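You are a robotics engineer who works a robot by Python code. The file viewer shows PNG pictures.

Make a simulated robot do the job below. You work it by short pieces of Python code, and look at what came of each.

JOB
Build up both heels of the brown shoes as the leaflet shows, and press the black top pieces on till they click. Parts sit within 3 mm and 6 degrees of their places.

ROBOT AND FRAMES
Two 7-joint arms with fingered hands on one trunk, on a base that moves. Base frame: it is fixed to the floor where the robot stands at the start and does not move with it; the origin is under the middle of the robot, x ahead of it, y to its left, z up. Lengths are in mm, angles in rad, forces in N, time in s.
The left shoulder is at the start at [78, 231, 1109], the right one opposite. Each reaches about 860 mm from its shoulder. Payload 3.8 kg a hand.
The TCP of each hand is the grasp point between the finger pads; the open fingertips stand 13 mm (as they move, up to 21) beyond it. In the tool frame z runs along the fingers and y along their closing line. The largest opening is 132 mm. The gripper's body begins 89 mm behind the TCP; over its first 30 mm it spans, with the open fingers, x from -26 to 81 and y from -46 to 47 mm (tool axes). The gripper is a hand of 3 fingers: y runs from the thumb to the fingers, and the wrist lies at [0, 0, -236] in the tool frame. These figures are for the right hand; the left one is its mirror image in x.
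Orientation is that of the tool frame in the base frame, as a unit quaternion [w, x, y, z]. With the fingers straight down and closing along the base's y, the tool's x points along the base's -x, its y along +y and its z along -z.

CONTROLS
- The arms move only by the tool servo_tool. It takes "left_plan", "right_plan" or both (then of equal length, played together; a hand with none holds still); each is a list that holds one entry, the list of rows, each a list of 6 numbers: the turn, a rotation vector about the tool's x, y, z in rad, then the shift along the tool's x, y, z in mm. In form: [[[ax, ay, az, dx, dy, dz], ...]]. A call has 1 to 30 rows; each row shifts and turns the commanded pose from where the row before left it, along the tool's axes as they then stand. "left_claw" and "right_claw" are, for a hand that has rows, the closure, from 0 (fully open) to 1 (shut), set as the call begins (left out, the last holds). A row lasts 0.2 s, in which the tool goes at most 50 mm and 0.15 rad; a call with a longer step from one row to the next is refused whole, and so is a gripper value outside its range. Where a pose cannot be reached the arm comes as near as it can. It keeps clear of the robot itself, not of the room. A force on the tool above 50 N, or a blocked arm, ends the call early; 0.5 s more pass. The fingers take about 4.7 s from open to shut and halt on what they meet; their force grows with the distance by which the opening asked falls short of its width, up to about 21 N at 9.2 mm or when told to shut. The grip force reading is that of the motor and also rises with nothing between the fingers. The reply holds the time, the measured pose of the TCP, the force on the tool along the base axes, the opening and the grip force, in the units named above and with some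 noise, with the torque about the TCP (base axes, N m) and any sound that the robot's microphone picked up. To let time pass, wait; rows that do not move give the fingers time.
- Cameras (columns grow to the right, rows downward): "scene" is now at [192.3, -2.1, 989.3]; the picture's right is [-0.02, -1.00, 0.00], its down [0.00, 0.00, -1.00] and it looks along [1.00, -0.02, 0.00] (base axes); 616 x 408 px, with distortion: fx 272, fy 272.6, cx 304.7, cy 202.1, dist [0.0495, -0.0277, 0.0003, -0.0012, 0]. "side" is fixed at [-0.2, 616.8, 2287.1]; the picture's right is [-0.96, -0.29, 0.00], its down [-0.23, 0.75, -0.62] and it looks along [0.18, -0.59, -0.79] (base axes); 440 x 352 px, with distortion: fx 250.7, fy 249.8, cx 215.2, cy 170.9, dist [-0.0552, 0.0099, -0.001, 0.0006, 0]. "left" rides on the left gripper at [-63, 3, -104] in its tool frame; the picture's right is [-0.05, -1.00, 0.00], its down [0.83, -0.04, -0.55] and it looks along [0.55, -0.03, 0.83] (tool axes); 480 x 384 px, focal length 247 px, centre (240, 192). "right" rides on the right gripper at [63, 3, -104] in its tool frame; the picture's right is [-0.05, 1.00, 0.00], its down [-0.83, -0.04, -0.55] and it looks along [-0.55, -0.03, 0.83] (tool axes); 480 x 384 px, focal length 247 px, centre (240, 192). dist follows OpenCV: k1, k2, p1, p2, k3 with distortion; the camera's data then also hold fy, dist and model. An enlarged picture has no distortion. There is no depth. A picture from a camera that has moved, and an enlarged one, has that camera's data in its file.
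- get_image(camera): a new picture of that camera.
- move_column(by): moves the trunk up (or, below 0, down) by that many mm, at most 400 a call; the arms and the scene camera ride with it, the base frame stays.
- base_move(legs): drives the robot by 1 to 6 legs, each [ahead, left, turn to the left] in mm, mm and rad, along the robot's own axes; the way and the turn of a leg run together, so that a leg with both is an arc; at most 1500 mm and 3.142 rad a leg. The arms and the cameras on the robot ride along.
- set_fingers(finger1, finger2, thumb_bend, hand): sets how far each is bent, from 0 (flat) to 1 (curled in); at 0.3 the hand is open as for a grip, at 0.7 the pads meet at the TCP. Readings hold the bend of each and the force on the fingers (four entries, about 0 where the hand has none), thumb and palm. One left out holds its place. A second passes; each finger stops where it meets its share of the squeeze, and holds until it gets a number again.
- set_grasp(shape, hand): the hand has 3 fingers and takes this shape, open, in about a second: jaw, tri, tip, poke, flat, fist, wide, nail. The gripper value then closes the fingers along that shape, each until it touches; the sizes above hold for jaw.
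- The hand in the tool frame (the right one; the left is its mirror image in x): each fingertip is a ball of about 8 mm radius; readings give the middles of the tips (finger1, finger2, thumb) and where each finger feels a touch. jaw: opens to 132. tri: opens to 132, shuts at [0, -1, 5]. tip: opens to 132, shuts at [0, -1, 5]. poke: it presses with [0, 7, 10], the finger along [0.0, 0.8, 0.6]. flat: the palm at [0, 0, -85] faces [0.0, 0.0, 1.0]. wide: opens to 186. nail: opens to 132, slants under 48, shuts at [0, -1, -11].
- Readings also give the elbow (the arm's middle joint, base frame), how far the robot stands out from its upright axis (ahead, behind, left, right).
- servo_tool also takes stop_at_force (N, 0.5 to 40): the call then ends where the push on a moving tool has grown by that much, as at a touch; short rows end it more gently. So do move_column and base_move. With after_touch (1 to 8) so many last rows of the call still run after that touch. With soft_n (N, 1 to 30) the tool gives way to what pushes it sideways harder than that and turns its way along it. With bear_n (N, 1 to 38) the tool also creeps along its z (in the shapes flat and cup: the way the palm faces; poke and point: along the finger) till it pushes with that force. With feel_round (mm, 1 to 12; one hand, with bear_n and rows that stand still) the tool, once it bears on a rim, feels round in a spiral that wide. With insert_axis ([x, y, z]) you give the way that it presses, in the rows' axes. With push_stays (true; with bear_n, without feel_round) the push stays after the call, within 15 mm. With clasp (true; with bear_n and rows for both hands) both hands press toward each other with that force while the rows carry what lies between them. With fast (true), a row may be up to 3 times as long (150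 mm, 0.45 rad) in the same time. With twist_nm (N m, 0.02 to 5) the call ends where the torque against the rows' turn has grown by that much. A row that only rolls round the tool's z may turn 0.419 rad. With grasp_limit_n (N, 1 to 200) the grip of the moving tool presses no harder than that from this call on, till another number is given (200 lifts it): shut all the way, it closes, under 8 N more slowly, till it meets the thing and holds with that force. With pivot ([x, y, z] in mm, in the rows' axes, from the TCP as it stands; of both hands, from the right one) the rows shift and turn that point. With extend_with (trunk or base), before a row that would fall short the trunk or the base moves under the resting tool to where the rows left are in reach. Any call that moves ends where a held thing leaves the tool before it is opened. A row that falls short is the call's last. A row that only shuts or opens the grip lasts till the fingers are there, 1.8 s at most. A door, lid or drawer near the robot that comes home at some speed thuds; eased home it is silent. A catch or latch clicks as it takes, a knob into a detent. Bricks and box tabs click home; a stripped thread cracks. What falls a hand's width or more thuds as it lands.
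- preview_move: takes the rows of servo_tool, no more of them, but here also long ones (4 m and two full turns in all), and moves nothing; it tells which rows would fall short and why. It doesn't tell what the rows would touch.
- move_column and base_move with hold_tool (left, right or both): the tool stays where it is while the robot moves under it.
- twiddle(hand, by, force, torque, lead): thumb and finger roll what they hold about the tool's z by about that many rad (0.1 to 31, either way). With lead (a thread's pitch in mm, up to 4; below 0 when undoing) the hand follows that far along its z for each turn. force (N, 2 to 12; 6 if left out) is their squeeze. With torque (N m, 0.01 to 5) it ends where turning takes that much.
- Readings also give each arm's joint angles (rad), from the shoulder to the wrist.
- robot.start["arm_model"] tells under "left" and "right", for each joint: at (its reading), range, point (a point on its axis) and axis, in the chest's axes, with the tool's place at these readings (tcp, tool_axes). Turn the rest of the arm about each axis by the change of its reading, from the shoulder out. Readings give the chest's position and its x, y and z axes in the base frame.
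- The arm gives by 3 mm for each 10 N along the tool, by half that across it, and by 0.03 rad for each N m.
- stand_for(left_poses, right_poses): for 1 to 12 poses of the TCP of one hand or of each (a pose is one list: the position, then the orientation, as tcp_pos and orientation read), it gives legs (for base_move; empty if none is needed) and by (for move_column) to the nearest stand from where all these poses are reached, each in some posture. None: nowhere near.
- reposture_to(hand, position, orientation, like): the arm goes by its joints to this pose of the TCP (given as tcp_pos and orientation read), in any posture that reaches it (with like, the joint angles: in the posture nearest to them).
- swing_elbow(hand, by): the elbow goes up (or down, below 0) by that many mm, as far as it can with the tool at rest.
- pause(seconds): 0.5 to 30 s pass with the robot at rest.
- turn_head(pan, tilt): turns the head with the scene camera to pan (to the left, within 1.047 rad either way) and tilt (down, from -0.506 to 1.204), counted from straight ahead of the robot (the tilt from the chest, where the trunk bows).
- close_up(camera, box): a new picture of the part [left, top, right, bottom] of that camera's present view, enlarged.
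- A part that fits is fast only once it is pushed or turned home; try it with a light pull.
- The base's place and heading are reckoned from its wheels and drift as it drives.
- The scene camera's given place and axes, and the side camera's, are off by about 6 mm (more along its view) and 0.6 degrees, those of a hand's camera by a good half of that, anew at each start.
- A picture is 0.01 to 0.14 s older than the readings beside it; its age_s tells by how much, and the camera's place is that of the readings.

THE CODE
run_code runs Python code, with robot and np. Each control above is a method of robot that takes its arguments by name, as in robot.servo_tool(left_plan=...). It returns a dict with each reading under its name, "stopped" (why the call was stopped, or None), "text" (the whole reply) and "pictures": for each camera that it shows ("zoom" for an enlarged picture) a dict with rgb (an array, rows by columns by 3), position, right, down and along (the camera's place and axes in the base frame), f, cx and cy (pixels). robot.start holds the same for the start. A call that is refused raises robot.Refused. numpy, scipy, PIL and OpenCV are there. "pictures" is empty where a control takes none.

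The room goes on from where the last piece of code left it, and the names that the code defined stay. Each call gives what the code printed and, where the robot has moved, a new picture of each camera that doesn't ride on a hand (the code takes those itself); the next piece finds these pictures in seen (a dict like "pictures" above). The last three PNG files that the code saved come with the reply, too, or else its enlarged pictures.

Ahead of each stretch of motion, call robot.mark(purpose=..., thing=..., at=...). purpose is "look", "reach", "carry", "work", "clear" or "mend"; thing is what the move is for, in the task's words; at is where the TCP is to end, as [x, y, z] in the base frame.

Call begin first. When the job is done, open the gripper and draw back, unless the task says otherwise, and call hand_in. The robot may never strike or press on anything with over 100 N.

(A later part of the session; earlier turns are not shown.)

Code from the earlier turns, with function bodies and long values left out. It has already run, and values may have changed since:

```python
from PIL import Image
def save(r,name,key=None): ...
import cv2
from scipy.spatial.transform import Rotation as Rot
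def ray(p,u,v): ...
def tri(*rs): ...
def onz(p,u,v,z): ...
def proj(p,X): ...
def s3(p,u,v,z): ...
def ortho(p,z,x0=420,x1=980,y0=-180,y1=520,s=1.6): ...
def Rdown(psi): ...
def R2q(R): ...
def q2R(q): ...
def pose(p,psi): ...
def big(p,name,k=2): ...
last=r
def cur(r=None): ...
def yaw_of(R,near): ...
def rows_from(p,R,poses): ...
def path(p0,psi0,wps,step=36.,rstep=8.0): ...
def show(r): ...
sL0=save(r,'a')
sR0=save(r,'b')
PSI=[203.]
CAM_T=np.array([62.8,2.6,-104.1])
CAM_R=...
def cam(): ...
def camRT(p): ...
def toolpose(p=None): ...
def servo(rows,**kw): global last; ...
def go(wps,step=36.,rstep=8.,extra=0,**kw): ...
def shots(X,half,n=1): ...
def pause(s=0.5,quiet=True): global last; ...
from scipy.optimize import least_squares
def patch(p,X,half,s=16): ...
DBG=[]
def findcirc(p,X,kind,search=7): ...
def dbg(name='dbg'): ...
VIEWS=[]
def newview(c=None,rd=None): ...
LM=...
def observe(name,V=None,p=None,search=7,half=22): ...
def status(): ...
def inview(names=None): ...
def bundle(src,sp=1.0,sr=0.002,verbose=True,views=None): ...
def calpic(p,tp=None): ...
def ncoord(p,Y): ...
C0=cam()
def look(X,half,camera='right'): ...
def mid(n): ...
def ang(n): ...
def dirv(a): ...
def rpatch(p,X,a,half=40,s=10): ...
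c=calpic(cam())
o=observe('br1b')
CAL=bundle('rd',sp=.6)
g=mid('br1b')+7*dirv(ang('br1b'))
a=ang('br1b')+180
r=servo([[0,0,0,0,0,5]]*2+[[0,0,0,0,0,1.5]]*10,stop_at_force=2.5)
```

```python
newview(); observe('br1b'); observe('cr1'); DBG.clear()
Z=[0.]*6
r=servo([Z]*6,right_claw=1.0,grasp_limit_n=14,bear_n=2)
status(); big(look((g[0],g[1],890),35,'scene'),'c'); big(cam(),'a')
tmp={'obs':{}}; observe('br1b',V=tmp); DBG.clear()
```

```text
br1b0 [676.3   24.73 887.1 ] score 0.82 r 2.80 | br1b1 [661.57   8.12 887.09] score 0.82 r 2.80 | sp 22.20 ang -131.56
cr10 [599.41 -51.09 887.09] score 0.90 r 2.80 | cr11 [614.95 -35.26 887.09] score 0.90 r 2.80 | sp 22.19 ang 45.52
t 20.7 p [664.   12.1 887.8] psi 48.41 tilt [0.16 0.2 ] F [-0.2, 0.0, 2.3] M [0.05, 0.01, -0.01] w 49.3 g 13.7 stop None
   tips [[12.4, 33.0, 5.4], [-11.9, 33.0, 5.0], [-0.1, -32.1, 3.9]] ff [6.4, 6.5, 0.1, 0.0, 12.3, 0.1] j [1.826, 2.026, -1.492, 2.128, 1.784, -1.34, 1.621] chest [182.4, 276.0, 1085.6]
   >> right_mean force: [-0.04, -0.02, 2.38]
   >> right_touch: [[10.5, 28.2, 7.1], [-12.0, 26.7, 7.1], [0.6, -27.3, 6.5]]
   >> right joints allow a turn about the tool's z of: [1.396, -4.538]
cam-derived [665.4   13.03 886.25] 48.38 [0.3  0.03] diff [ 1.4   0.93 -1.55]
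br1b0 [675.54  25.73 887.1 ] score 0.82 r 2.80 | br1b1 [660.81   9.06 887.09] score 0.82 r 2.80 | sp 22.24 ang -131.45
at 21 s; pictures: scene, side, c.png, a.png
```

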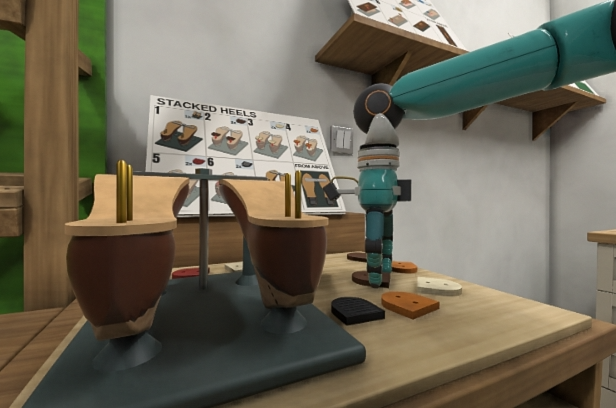

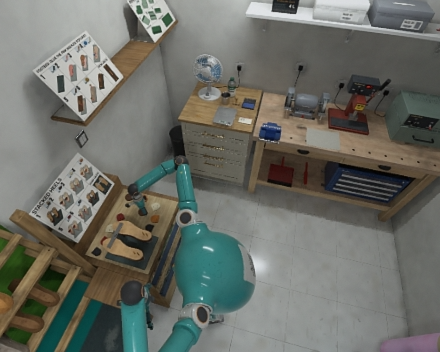

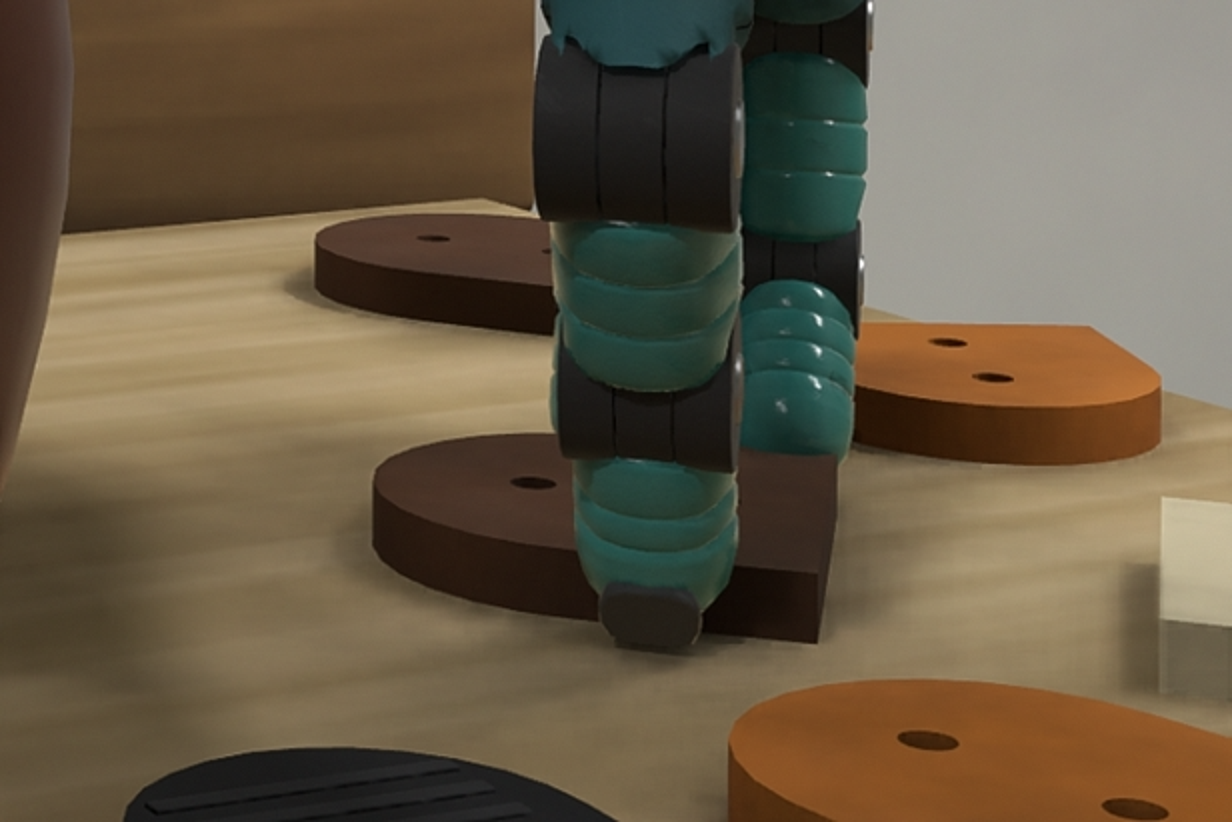

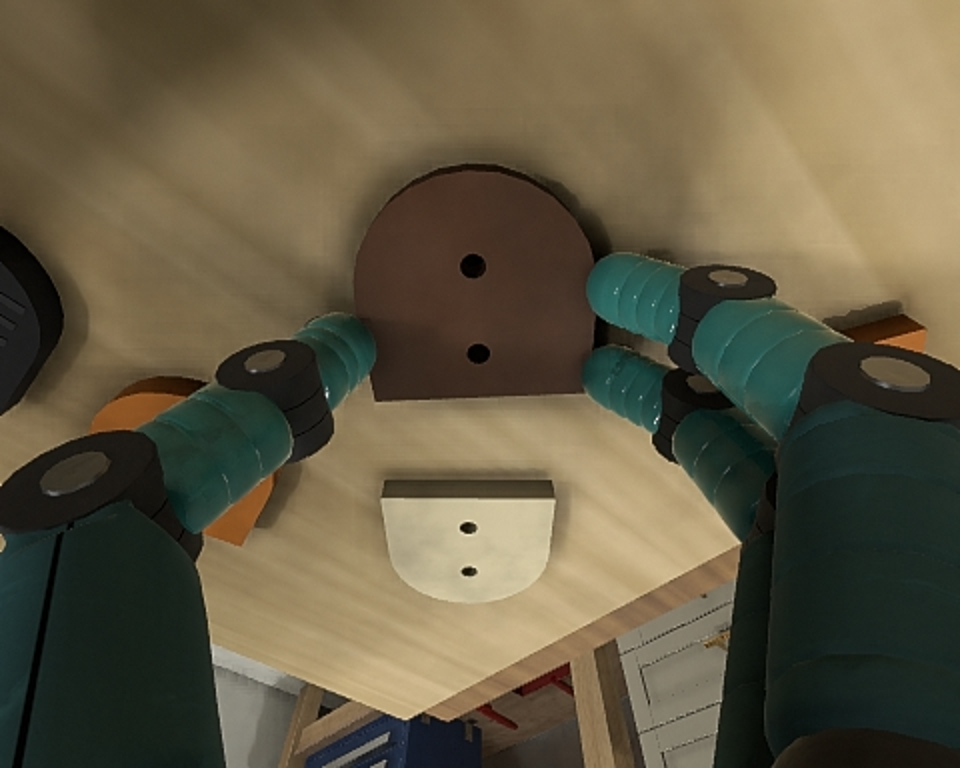

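```python
AM=robot.start['arm_model']['right']
def fk(j,chest=None,axes=None):
    p=np.array(AM['tcp'],float); R=Rot.from_matrix(np.array(AM['tool_axes']).T).as_matrix()
    for i in range(6,-1,-1):
        a=np.array(AM['axis'][i]); a=a/np.linalg.norm(a); S=Rot.from_rotvec(a*(j[i]-AM['at'][i])).as_matrix(); o=np.array(AM['point'][i])
        p=o+S@(p-o); R=S@R
    A=Rot.from_matrix(np.array(axes if axes is not None else last['chest axes']).T).as_matrix()
    return np.array(chest if chest is not None else last['chest position'])+A@p, A@R
for V in VIEWS:
    p,R=fk(V['j']); Rc,t=V['cam']; S=Rc@CAM_R.T; t=t-S@CAM_T
    print(V['rd'][0]-p, t-p, np.degrees(Rot.from_matrix(V['rd'][1]@R.T).as_rotvec()),np.degrees(Rot.from_matrix(S@R.T).as_rotvec()))
    V['fk']=(p,R)
VF=[dict(V,rd=V['fk']) for V in VIEWS]
b=bundle('rd',sp=.8,views=VF); b=bundle('rd',sp=.8); b=bundle('cam',sp=.8)
print(last['chest axes'])
```

```text
[-0.42  1.59  0.43] [-0.27  1.36  0.36] [ 0.07  0.13 -0.05] [ 0.09  0.11 -0.08]
[-0.3   0.82  0.97] [-0.24  2.75  1.81] [ 0.15 -0.07  0.12] [0.2  0.1  0.03]
[ 0.77  0.52 -0.42] [0.58 2.06 1.46] [-0.    0.12  0.09] [ 0.01  0.06 -0.06]
[ 0.75 -0.07  0.4 ] [ 1.33  2.27 -0.6 ] [-0.01  0.12  0.03] [-0.08 -0.06 -0.03]
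[-0.08 -0.43 -0.29] [ 0.69 -0.3   0.41] [-0.05  0.15 -0.14] [-0.07  0.01 -0.16]
[-0.72  0.23  0.07] [-0.31  2.07  0.75] [ 0.07  0.08 -0.01] [-0.07  0.02 -0.1 ]
[ 0.62 -0.15  1.05] [-0.1   1.83 -0.02] [ 0.04  0.16 -0.03] [-0.04  0.04 -0.03]
rd cost 6.0 rms 0.09 ct [  56.74    4.27 -104.07] +- [0.84 0.54 4.  ] rot deg [-0.11 -0.09 -0.07] df -0.0005
   dv [-0.2   0.28 -0.07] [ 0.01  0.01 -0.01]
   dv [ 0.3  -0.17  0.44] [ 0.   -0.02  0.01]
   dv [-0.14 -0.07 -0.18] [-0.04  0.06  0.07]
   dv [ 0.15  0.15 -0.06] [ 0.03 -0.02 -0.02]
   dv [-0.   -0.36 -0.06] [-0.04 -0.02 -0.06]
   dv [ 0.09 -0.08 -0.01] [-0. -0. -0.]
   dv [-0.2   0.24 -0.07] [-0.    0.    0.02]
   {'L0': [520.8, 301.1, 1020.0], 'L1': [542.7, 302.0, 1019.9], 'R0': [525.3, 189.2, 1020.0], 'R1': [547.3, 190.1, 1019.9], 'br10': [677.9, 86.2, 886.8], 'br11': [664.7, 68.7, 886.8], 'br1b0': [676.2, 24.5, 886.8], 'br1b1': [661.6, 8.1, 886.8], 'br20': [814.5, -50.1, 886.8], 'br21': [797.1, -63.5, 886.8], 'cr10': [600.0, -50.5, 886.8], 'cr11': [615.4, -34.9, 886.8], 'or10': [584.6, 42.4, 886.8], 'or11': [563.2, 37.3, 886.8], 'or20': [699.7, -68.4, 886.8], 'or21': [719.6, -77.8, 886.8]}
rd cost 9.4 rms 0.1 ct [  56.81    3.3  -104.1 ] +- [0.84 0.54 4.  ] rot deg [-0.04 -0.06 -0.12] df -0.0024
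   dv [-0.04  0.05 -0.01] [ 0.  0. -0.]
   dv [0.36 0.17 0.08] [-0.04  0.03 -0.04]
   dv [-0.36 -0.07  0.44] [-0.02 -0.04  0.03]
   dv [-0.47  0.02 -0.37] [ 0.01 -0.01 -0.01]
   dv [ 0.25 -0.14  0.36] [-0.01  0.01  0.01]
   dv [ 0.93 -0.41  0.21] [-0.01 -0.   -0.01]
   dv [-0.66  0.38 -0.7 ] [ 0.02 -0.02  0.03]
   {'L0': [520.2, 301.4, 1020.4], 'L1': [542.1, 302.3, 1020.4], 'R0': [524.9, 189.4, 1020.4], 'R1': [546.9, 190.3, 1020.4], 'br10': [677.4, 87.1, 887.3], 'br11': [664.2, 69.5, 887.3], 'br1b0': [675.9, 25.4, 887.3], 'br1b1': [661.3, 8.9, 887.3], 'br20': [814.0, -48.7, 887.3], 'br21': [796.6, -62.2, 887.3], 'cr10': [599.7, -49.8, 887.3], 'cr11': [615.1, -34.1, 887.3], 'or10': [584.2, 43.1, 887.3], 'or11': [562.8, 38.0, 887.3], 'or20': [699.4, -67.3, 887.3], 'or21': [719.3, -76.6, 887.3]}
cam cost 14.7 rms 0.11 ct [  56.32    3.95 -104.  ] +- [0.84 0.54 4.  ] rot deg [-0.14 -0.21 -0.04] df 0.0007
   dv [ 0.02  0.67 -0.12] [ 0.03 -0.   -0.01]
   dv [ 0.34 -0.59  0.05] [-0.06  0.01 -0.05]
   dv [-0.46  0.2  -0.65] [0.07 0.02 0.08]
   dv [-0.54 -0.51  0.77] [-0.01  0.05 -0.02]
   dv [-0.2   1.2  -0.17] [-0.02  0.01 -0.01]
   dv [ 0.72 -0.73 -0.22] [-0.   -0.01  0.  ]
   dv [ 0.13 -0.25  0.34] [-0.01  0.01 -0.01]
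   {'L0': [521.1, 302.9, 1021.0], 'L1': [543.1, 303.8, 1021.0], 'R0': [525.4, 191.0, 1021.0], 'R1': [547.4, 191.8, 1021.0], 'br10': [677.6, 87.6, 887.2], 'br11': [664.4, 70.0, 887.2], 'br1b0': [675.8, 25.9, 887.2], 'br1b1': [661.1, 9.5, 887.2], 'br20': [813.6, -48.8, 887.2], 'br21': [796.1, -62.1, 887.2], 'cr10': [599.4, -49.0, 887.2], 'cr11': [614.8, -33.3, 887.2], 'or10': [584.3, 43.9, 887.2], 'or11': [562.8, 38.9, 887.2], 'or20': [699.0, -66.9, 887.2], 'or21': [718.8, -76.3, 887.2]}
[[0.8299, 0.3547, -0.4305], [-0.3931, 0.9195, 0.0], [0.3959, 0.1693, 0.9026]]
at 21 s; pictures: none, as the robot has not moved
```

```python
def cur(r=None):
    r=r or last
    return fk(r['right_joint angles'],r['chest position'],r['chest axes'])
for V in VIEWS: V['rd']=V['fk']
CAM_T=np.array([56.8,4.2,-97.8])
for k in LM: LM[k]=LM[k]-[0,0,6.3]
CAL=bundle('rd',sp=.35,sr=.001,verbose=1); LM.update(CAL['L'])
HW=dict(br=27.5,cr=26.1,o=24.75,red=23.4,bk=22.0)
RV=Rdown(180)
def inhand(pred,search=4):
    """pred: two hole places in the tool frame -> measured ones (depth from the 22 mm spacing)"""
    tp=(np.zeros(3),RV); c=calpic(C0,tp); X=[RV@q for q in pred]; u,v=proj(c,(X[0]+X[1])/2)[0]
    p=calpic(robot.close_up(camera='right',box=[int(u)-55,int(v)-44,int(u)+55,int(v)+44])['pictures']['zoom'],tp)
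    Y=[findcirc(p,x,'hole',search) for x in X]; k=22/np.linalg.norm(Y[0][0]-Y[1][0]); DBG.clear()
    H=np.array([RV.T@(p['position']+(y[0]-p['position'])*k) for y in Y])
    print('in hand',H[0],H[1],'scores %.2f %.2f'%(Y[0][1],Y[1][1]),' at fixed depth',RV.T@Y[0][0],RV.T@Y[1][0])
    return H
def totool(n):
    t,R=cur(); return np.array([R.T@(LM[n+i]-t) for i in '01'])
def target(H,heel,pins=None):
    """TCP place and yaw that put the holes over the pins with the underside level with the pin tips"""
    P0,P1=pins if pins is not None else (LM[heel+'0'],LM[heel+'1'])
    d=H[1]-H[0]; a=np.degrees(np.arctan2((P1-P0)[1],(P1-P0)[0])+np.arctan2(d[1],d[0]))%360
    t=(P0+P1)/2+[0,0,8]-Rdown(a)@H.mean(0); return t,a
H0=inhand(totool('br1b')); t,a=target(H0,'L'); print(t,a)
robot.mark(purpose='carry',thing='brown heel lift',at=[float(t[0]),float(t[1]),float(t[2]-37)])
p,R=cur(); ps=yaw_of(R,PSI[0])
poses=path(p,ps,[(p[0],p[1],p[2]+24,ps)],8)+path(p+[0,0,24],ps,[(p[0]-8,p[1]+20,1000,ps+25),(620,130,1056,120),(t[0]+36,t[1]-24,t[2]+16,a)])
rows=rows_from(p,R,poses)+[Z]*2; print(len(rows),robot.preview_move(right_plan=[rows])['text'])
r=servo(rows)
H=inhand(H0); newview(); o=observe('L'); dbg(); big(cam(),'a'); big(look(cur()[0]-[15,0,20],45,'scene'),'c')
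```

```text
rd cost 9.9 rms 0.19 ct [ 56.37   4.24 -97.64] +- [0.51 0.35 3.98] rot deg [-0.09 -0.14  0.  ] df -0.0011
   dv [-0.21  0.24 -0.01] [-0.    0.    0.02]
   {'L0': [521.0, 301.0, 1013.4], 'L1': [543.0, 301.8, 1013.4], 'R0': [525.3, 189.2, 1013.4], 'R1': [547.3, 190.0, 1013.4], 'br10': [677.8, 86.0, 880.4], 'br11': [664.5, 68.5, 880.4], 'br1b0': [676.0, 24.4, 880.4], 'br1b1': [661.3, 7.9, 880.4], 'br20': [814.2, -50.6, 880.4], 'br21': [796.7, -63.9, 880.4], 'cr10': [599.6, -50.6, 880.4], 'cr11': [615.1, -35.0, 880.4], 'or10': [584.3, 42.4, 880.4], 'or11': [562.9, 37.3, 880.4], 'or20': [699.3, -68.6, 880.4], 'or21': [719.2, -78.1, 880.4]}
in hand [17.69  0.47  6.16] [-4.31  0.46  6.04] scores 0.84 0.83  at fixed depth [17.84  0.49  5.77] [-4.08  0.47  5.65]
[ 538.67  301.19 1027.52] 182.2785564517432
22 every row is in reach
right fingertips at the last pose, as now bent (base frame): [[562.0, 310.0, 1038.0], [586.0, 311.0, 1038.0], [577.0, 245.0, 1039.0]]
t 25.3 p [ 575.43  276.92 1043.04] psi 182.00 tilt [ 0.13 -0.1 ] F [-0.1, -1.2, 0.0] M [0.0, 0.01, 0.01] w 39.7 g 14.0 stop None
   tips [[12.0, 27.0, 5.1], [-12.4, 27.2, 5.0], [-0.3, -25.7, 2.7]] ff [4.9, 4.4, 0.1, 0.1, 9.0, 0.0] j [2.162, 1.244, -1.086, 2.054, 2.035, -1.791, 0.182] chest [183.3, 275.8, 1086.1]
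   >> right_mean force: [0.13, 0.23, 0.19]
   >> right_touch: [[7.3, 26.7, 12.7], [-11.1, 27.7, 13.2], [-1.4, -28.0, 12.9]]
   >> right joints allow a turn about the tool's z of: [2.967, -3.142]
in hand [17.57 -0.69 11.06] [-4.43 -0.68 10.93] scores 0.73 0.78  at fixed depth [19.32 -0.46  6.16] [-1.69 -0.46  6.04]
L0 [ 521.64  301.22 1013.42] score 0.58 r 1.35 | L1 [ 543.71  302.06 1013.42] score 0.83 r 1.35 | sp 22.09 ang 2.16
at 25 s; pictures: scene, side, dbg.png, a.png, c.png
```

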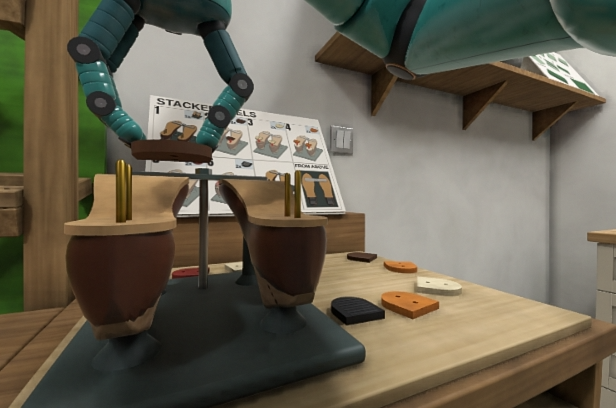

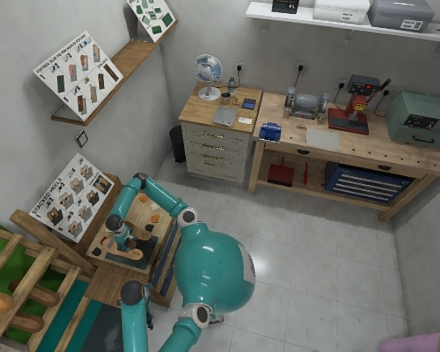

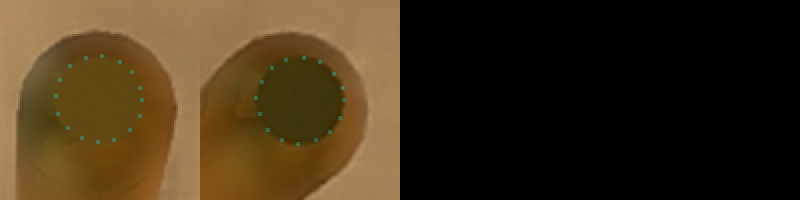

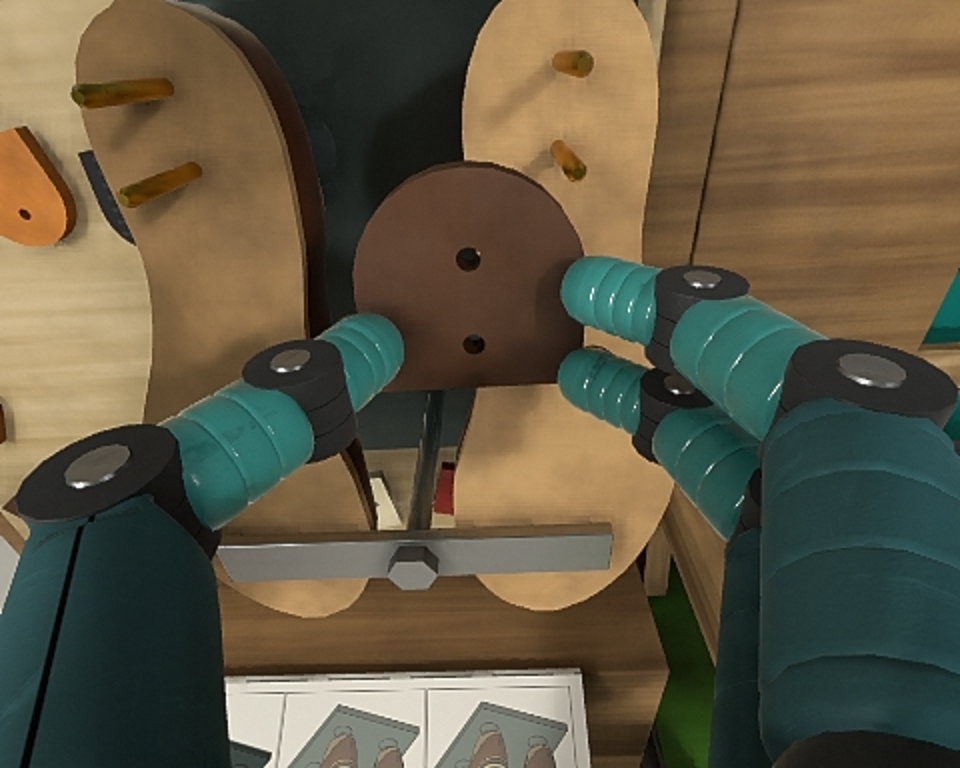

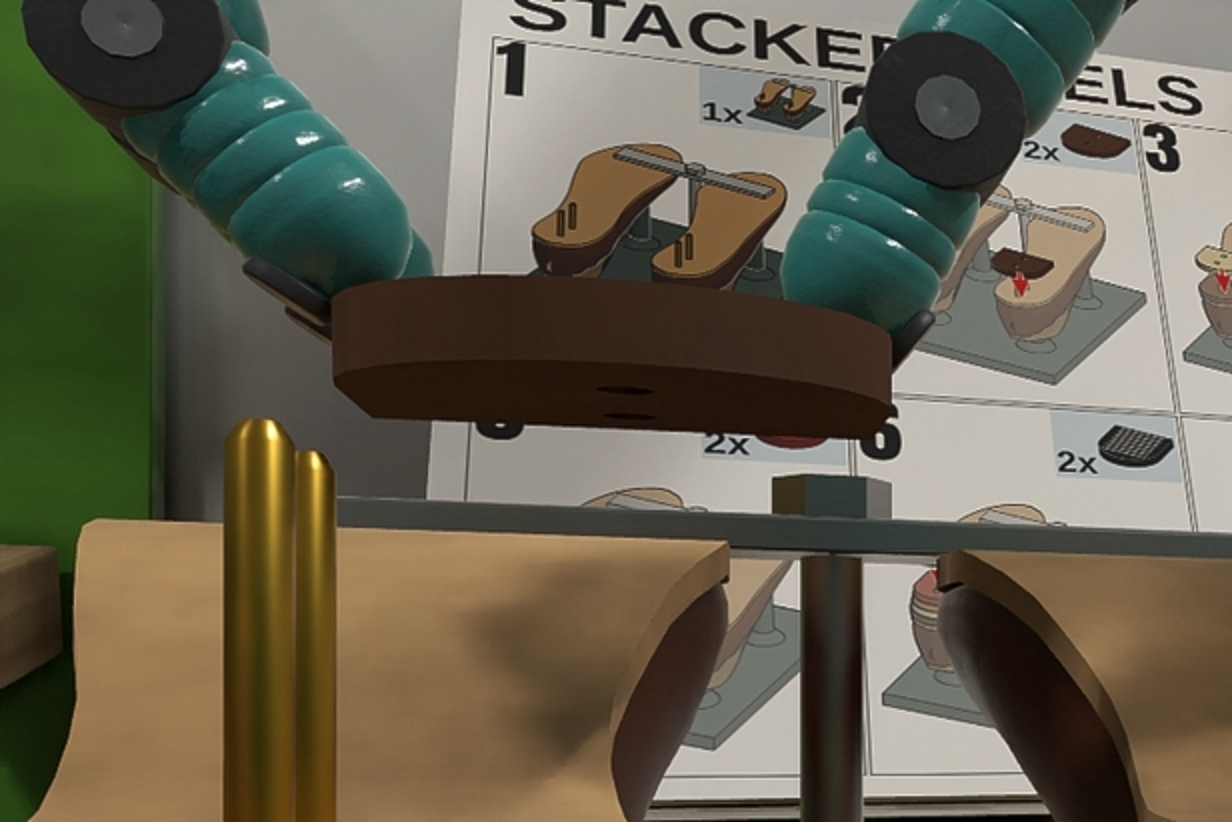

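```python
H=inhand(H); observe('R'); DBG.clear()
sA=look(cur()[0]-[15,0,20],45,'scene'); big(sA,'c')
pause(0.5,False); H=inhand(H)
CAL=bundle('rd',sp=.35,sr=.001,verbose=1); LM.update(CAL['L'])
H=inhand(H)
big(look(cur()[0]-[8,0,12],36),'a')
```

```text
in hand [17.54 -0.68 11.11] [-4.46 -0.69 10.98] scores 0.72 0.77  at fixed depth [17.56 -0.68 11.06] [-4.43 -0.69 10.93]
R0 [ 525.89  188.67 1013.43] score 0.75 r 1.35 | R1 [ 548.    189.48 1013.42] score 0.78 r 1.35 | sp 22.12 ang 2.10
t 25.8 p [ 575.74  277.03 1042.87] psi 181.88 tilt [ 0.07 -0.  ] F [0.4, -0.5, -0.2] M [-0.03, 0.03, 0.01] w 39.7 g 14.2 stop None
   tips [[12.0, 27.0, 5.1], [-12.4, 27.2, 5.0], [-0.3, -25.7, 2.7]] ff [4.9, 4.5, 0.0, 0.0, 9.0, 0.0] j [2.161, 1.246, -1.086, 2.054, 2.035, -1.789, 0.182] chest [183.3, 276.0, 1086.1]
   >> right_mean force: [0.24, 0.36, -0.09]
   >> right_touch: [[8.3, 26.3, 11.9], [-11.0, 27.0, 13.6], [-1.3, -27.7, 13.2]]
in hand [17.54 -0.68 11.1 ] [-4.46 -0.69 10.98] scores 0.70 0.76  at fixed depth [17.54 -0.68 11.11] [-4.46 -0.69 10.98]
rd cost 15.8 rms 0.18 ct [ 56.6    4.29 -97.82] +- [0.48 0.31 3.98] rot deg [-0.11 -0.11 -0.02] df -0.0004
   dv [-0.39 -0.02 -0.45] [ 0.01 -0.    0.03]
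   {'L0': [521.1, 301.1, 1013.8], 'L1': [543.0, 302.0, 1013.8], 'R0': [525.4, 189.2, 1013.8], 'R1': [547.4, 190.1, 1013.8], 'br10': [677.9, 86.1, 880.6], 'br11': [664.7, 68.5, 880.6], 'br1b0': [676.1, 24.4, 880.6], 'br1b1': [661.5, 8.0, 880.6], 'br20': [814.4, -50.5, 880.6], 'br21': [796.9, -63.8, 880.6], 'cr10': [599.8, -50.6, 880.5], 'cr11': [615.3, -34.9, 880.6], 'or10': [584.5, 42.4, 880.6], 'or11': [563.1, 37.3, 880.6], 'or20': [699.5, -68.6, 880.6], 'or21': [719.4, -78.0, 880.6]}
in hand [17.7  -0.59 10.94] [-4.3  -0.59 10.82] scores 0.72 0.77  at fixed depth [17.64 -0.6  11.1 ] [-4.39 -0.59 10.98]
at 26 s; pictures: scene, side, c.png, a.png
```

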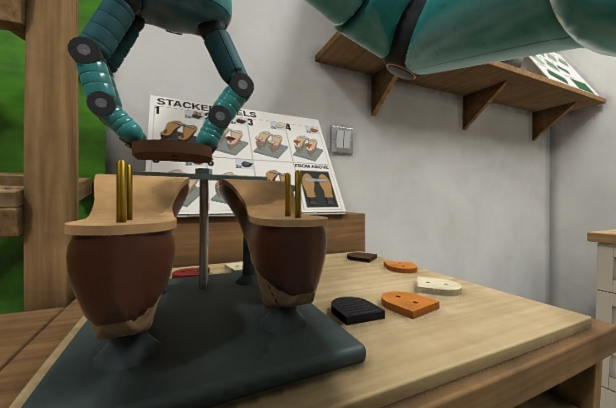

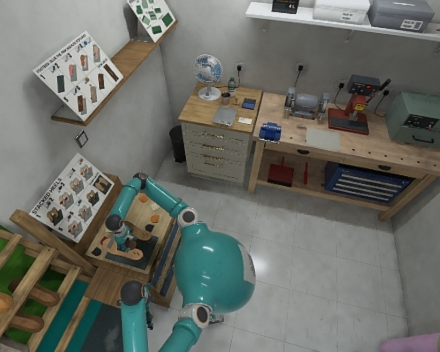

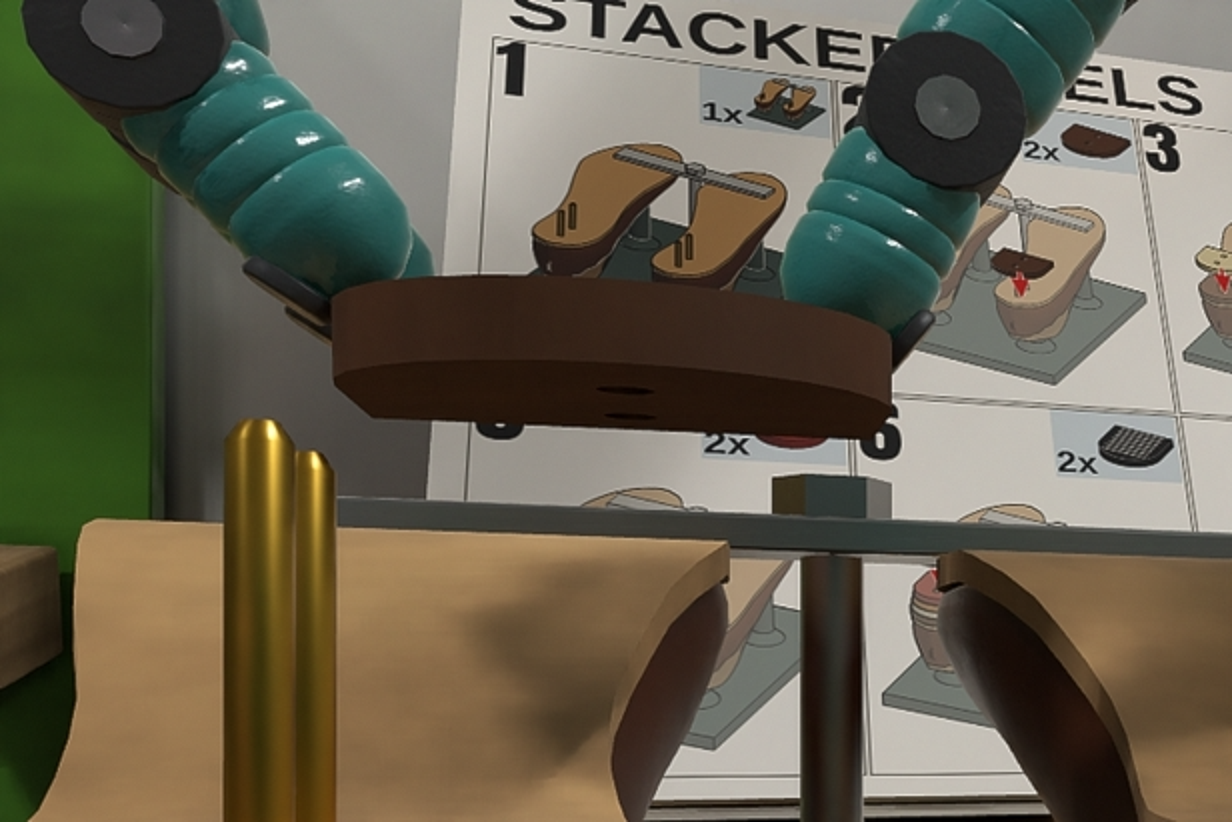

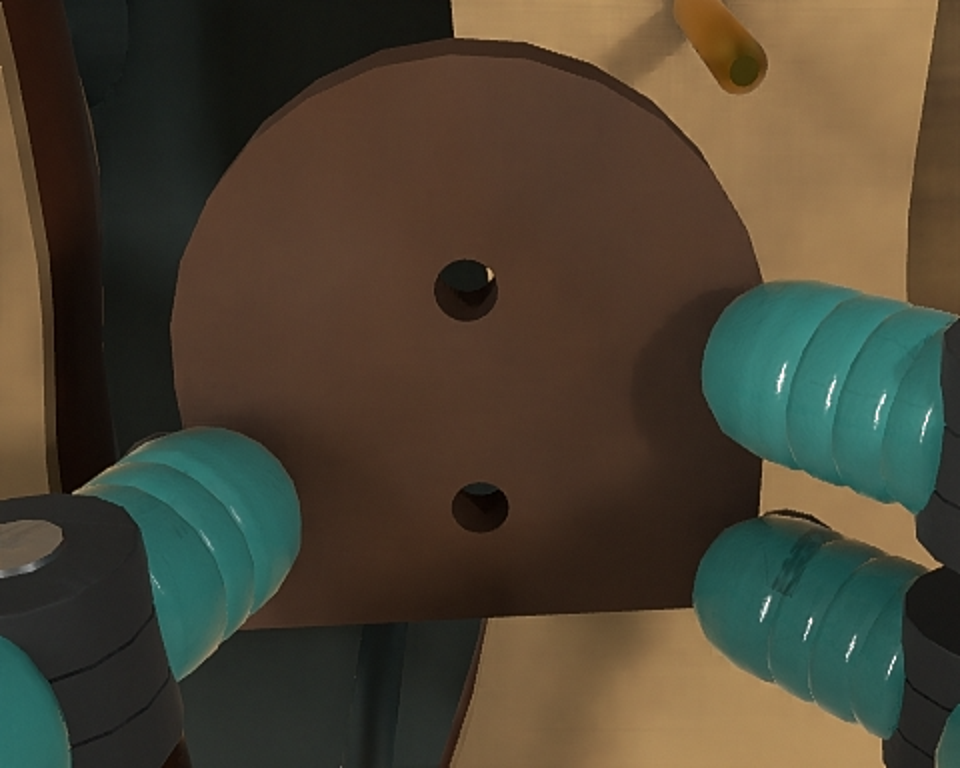

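```python
def sp2(p,u,v): return np.array([((u+.5)/2-p['cx'])/p['f'],((v+.5)/2-p['cy'])/p['f']])
SO=[('L0',0,sp2(sL0,574,59)),('L0',1,sp2(sL0,572,810)),('L1',0,sp2(sL0,651,114)),('L1',1,sp2(sL0,649,782)),('R0',0,sp2(sR0,701,121)),('R0',1,sp2(sR0,699,697)),('R1',0,sp2(sR0,577,153)),('R1',1,sp2(sR0,575.5,679))]
Rs,ts=camRT(sL0)
def rs(x):
    R=Rot.from_rotvec(x[3:6]).as_matrix()@Rs; e=[]
    for n,b,o in SO:
        Q=(LM[n]-[0,0,b*x[6]]-ts-x[:3])@R; e+=list((Q[:2]/Q[2]-o)/.0005)
    return np.r_[e,x[:3]/10,x[3:6]/.01]
s=least_squares(rs,np.r_[np.zeros(6),36]); print(s.x[:3],np.degrees(s.x[3:6]),s.x[6],s.fun[:16])
SR=Rot.from_rotvec(s.x[3:6]).as_matrix()@Rs; ST=ts+s.x[:3]; PINL=s.x[6]; CH0=np.array([183.0,276.6,1086.1])
def scal(p):
    q=dict(p); q.update(position=ST+np.array(last['chest position'])-CH0,right=SR[:,0],down=SR[:,1],along=SR[:,2],cx=p['cx']-.5,cy=p['cy']-.5); return q
def outline(w):
    t=np.radians(np.linspace(90,270,13)); return np.array([[24,w]]+[[-3+w*np.cos(a),w*np.sin(a)] for a in t]+[[24,-w],[24,w]])
def partframe(H):
    t,R=cur(); A=t+R@H[0];B=t+R@H[1]; x=(B-A)/np.linalg.norm(B-A); z=-R[:,2]; z=z-x*(x@z); return (A+B)/2,np.c_[x,np.cross(z,x),z]
def overlay(p,H,w,name='c'):
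    q=scal(p); im=cv2.resize(p['rgb'],None,fx=2,fy=2,interpolation=cv2.INTER_CUBIC)
    def pl(X,col): cv2.polylines(im,[np.round((proj(q,X)*2+.5)*16).astype(np.int32)],False,col,1,cv2.LINE_AA,4)
    c=np.c_[np.cos(np.linspace(0,6.284,25)),np.sin(np.linspace(0,6.284,25)),np.zeros(25)]
    if H is not None:
        o,F=partframe(H); O=outline(w)
        pl(o+np.c_[O,np.full(len(O),-8)]@F.T,(0,255,255))
        for x in (-11,11): pl(o+(c*2.8+[x,0,-8])@F.T,(0,255,0))
    for n in ('L0','L1','R0','R1'): pl(LM[n]+c*1.35,(255,0,255))
    Image.fromarray(im).save(name+'.png')
overlay(sA,H,27.5)
o,F=partframe(H); q=scal(sA)
for y,uv in ((27.5,(372,417)),(-27.5,(880,438))):
    X=o+F@[24,y,-8]; oo,d=ray(q,(uv[0]-.5)/2,(uv[1]-.5)/2); print(X,oo+d*(X[0]-oo[0])/d[0])
```

```text
[5.6  0.26 0.45] [-0.11  0.25  0.43] 36.49543355114656 [ 0.13  0.26  0.45 -0.26 -0.55  0.05 -0.15 -0.17 -0.07 -0.51 -0.02  0.16  0.15  0.14  0.02  0.4 ]
[ 592.21  304.5  1024.15] [ 592.21  304.04 1023.48]
[ 594.03  249.53 1024.15] [ 594.03  247.88 1024.41]
at 26 s; pictures: c.png
```

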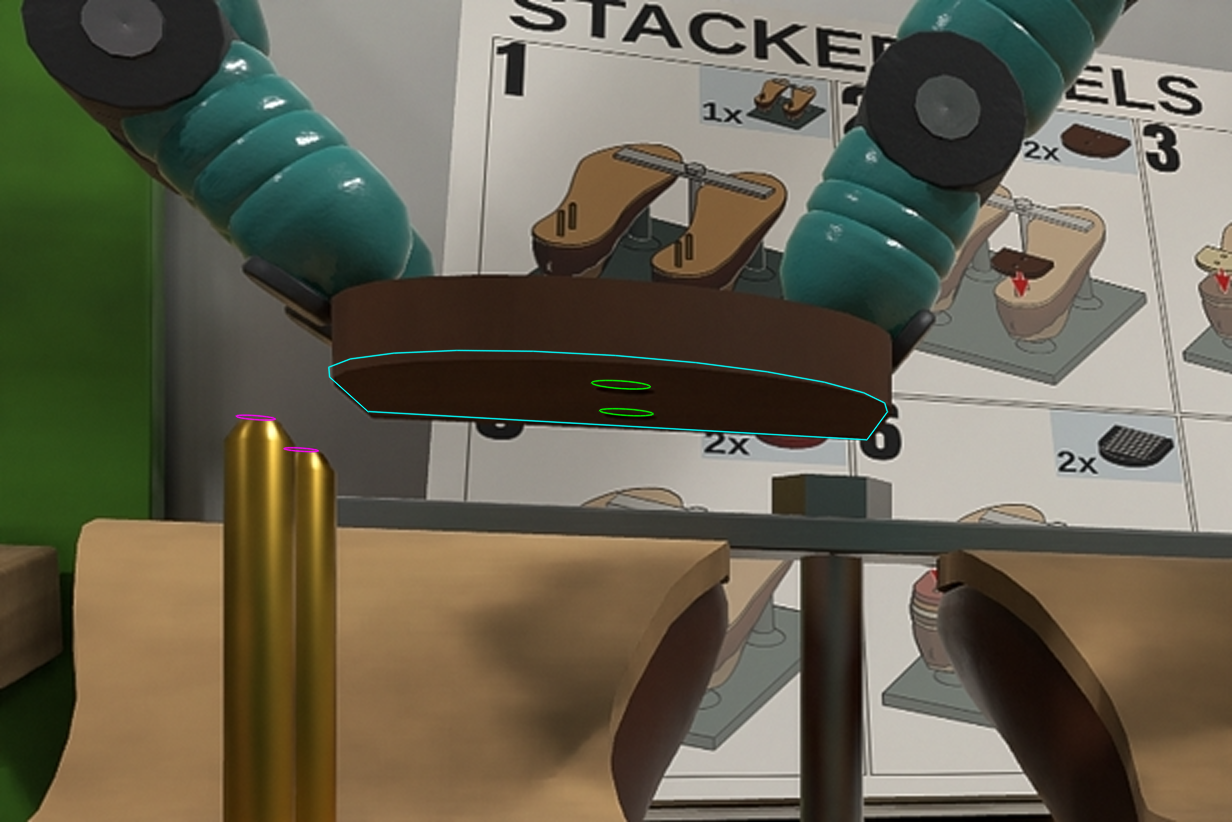

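```python
def localpins(heel):
    tmp={'obs':{}}; o=observe(heel,V=tmp,search=3); DBG.clear(); c=tmp['pics'][heel]['position']; k=22/np.linalg.norm(o[0]-o[1])
    P=[c+(y-c)*k for y in o]; print('local pins - map',P[0]-LM[heel+'0']); return P
def slook(heel,dz=0,half=30):
    c=scal(seen['scene']); u,v=proj(c,mid(heel)+[0,0,dz])[0]
    h=max(34,half*272/((mid(heel)-c['position'])@c['along'])); w=h*616/408
    return robot.close_up(camera='scene',box=[int(u-w),int(v-h),int(u+w),int(v+h)])['pictures']['zoom']
Pl=localpins('L'); t,a=target(H,'L',Pl); print(t,a)
r=go([(t[0]+5,t[1]-3,t[2]+7,a),(t[0],t[1],t[2]+3.5,a)],step=12,extra=2)
H=inhand(H); overlay(slook('L'),H,27.5); big(look(cur()[0]-[8,0,12],25),'a')
```

```text
L0 [ 521.75  301.32 1013.78] score 0.64 r 1.35 | L1 [ 543.78  302.17 1013.78] score 0.84 r 1.35 | sp 22.04 ang 2.20
local pins - map [0.69 0.15 0.26]
[ 539.41  302.55 1032.92] 182.1804464688602
t 27.1 p [ 540.09  302.62 1036.25] psi 182.42 tilt [ 0.11 -0.01] F [0.1, -0.4, -1.5] M [0.0, 0.01, 0.02] w 39.7 g 14.4 stop None
   tips [[12.0, 27.0, 5.1], [-12.4, 27.2, 5.0], [-0.3, -25.7, 2.7]] ff [4.9, 4.5, 0.1, 0.1, 8.9, 0.1] j [2.19, 1.148, -1.089, 2.103, 2.047, -1.752, 0.318] chest [183.4, 276.1, 1086.1]
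   >> right_mean force: [0.16, -0.28, -0.22]
   >> right_touch: [[8.3, 27.0, 12.2], [-10.8, 27.9, 12.9], [-1.5, -27.7, 13.4]]
   >> right joints allow a turn about the tool's z of: [2.793, -3.316]
in hand [17.44 -0.62 11.08] [-4.56 -0.6  10.95] scores 0.49 0.55  at fixed depth [17.49 -0.62 10.94] [-4.49 -0.59 10.82]
at 27 s; pictures: scene, side, c.png, a.png
```

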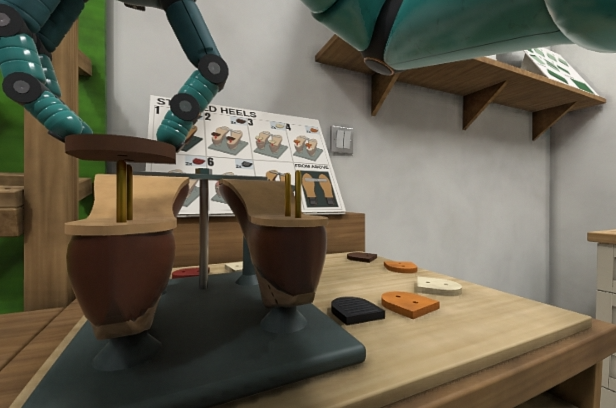

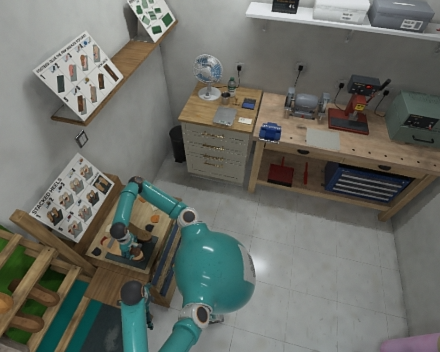

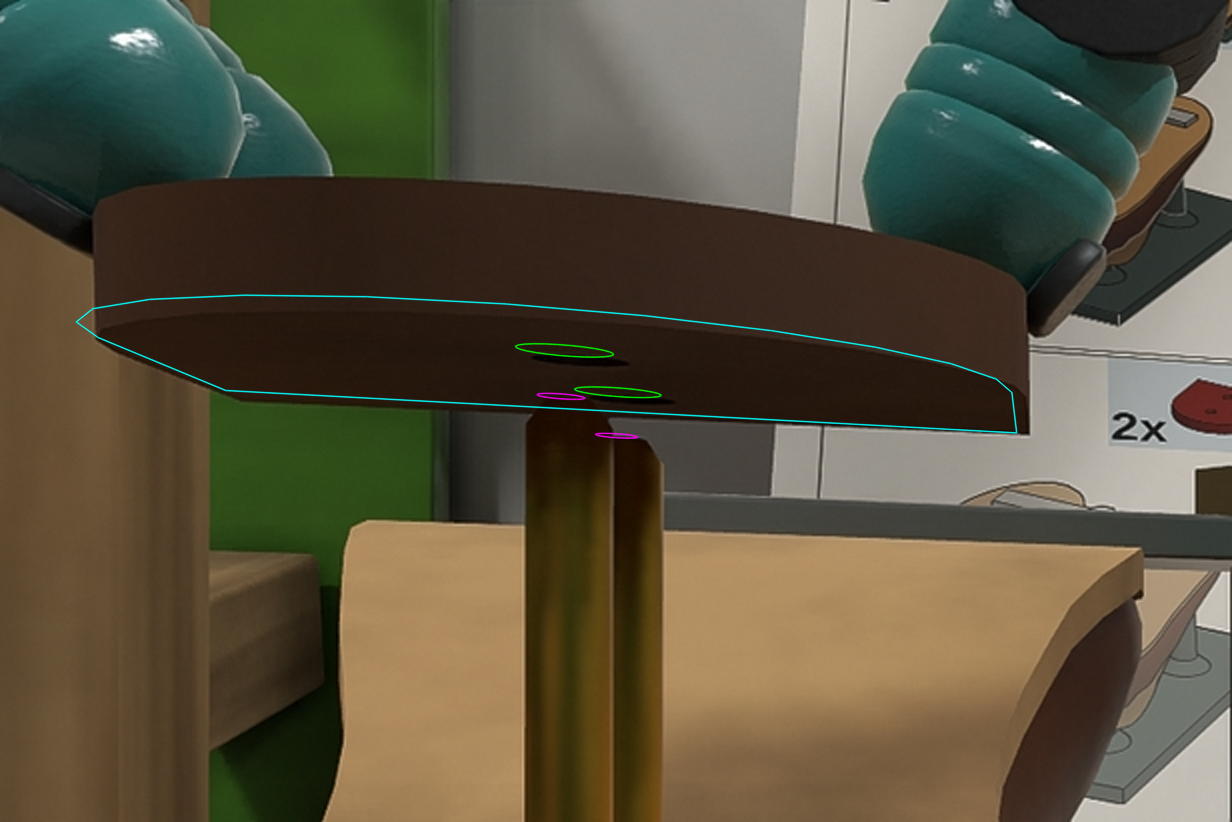

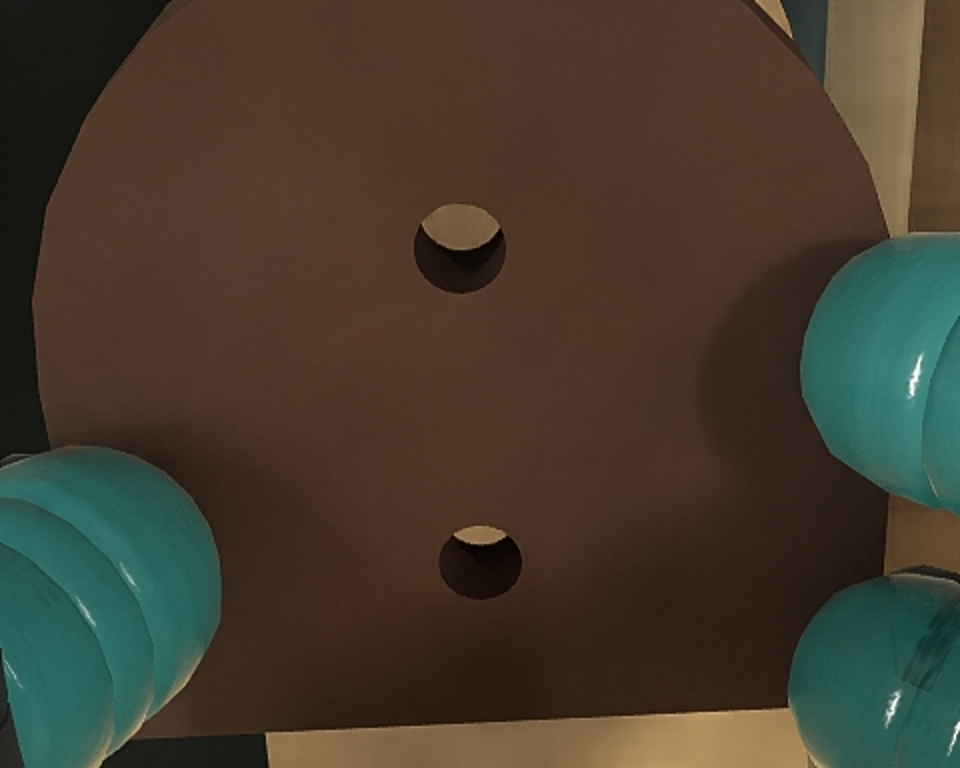

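```python
def down_rows(dx,dy,dpsi,steps):
    p,R=cur(); ps=yaw_of(R,PSI[0]); S=Rot.from_euler('z',dpsi,degrees=True).as_matrix()@R
    return rows_from(p,R,[(p+[dx,dy,-z],S) for z in np.cumsum(steps)])
r=servo(down_rows(-.7,.35,-.1,[1,1.5,1.5,2,3,5,5,5,5,5,3,1.5,1.5,1]),stop_at_force=5)
print('seat expected',t[2]-PINL)
overlay(slook('L',-20,32),H,27.5); big(cam(),'a')
```

```text
t 30.1 p [539.09 302.6  996.41] psi 182.38 tilt [0.09 0.11] F [0.1, 0.9, 4.1] M [0.15, -0.03, -0.01] w 39.8 g 14.1 stop None
   tips [[12.0, 27.0, 5.1], [-12.4, 27.2, 5.0], [-0.3, -25.7, 2.7]] ff [6.5, 4.6, 0.0, 0.1, 9.3, 0.1] j [2.129, 1.154, -1.138, 2.173, 1.97, -1.674, 0.335] chest [183.3, 276.0, 1086.2]
   >> right_touch: [[9.2, 27.6, 12.7], [-11.4, 27.7, 12.7], [-0.8, -28.4, 12.5]]
   >> right joints allow a turn about the tool's z of: [2.793, -3.316]
seat expected 996.4215566890189
at 30 s; pictures: scene, side, c.png, a.png
```

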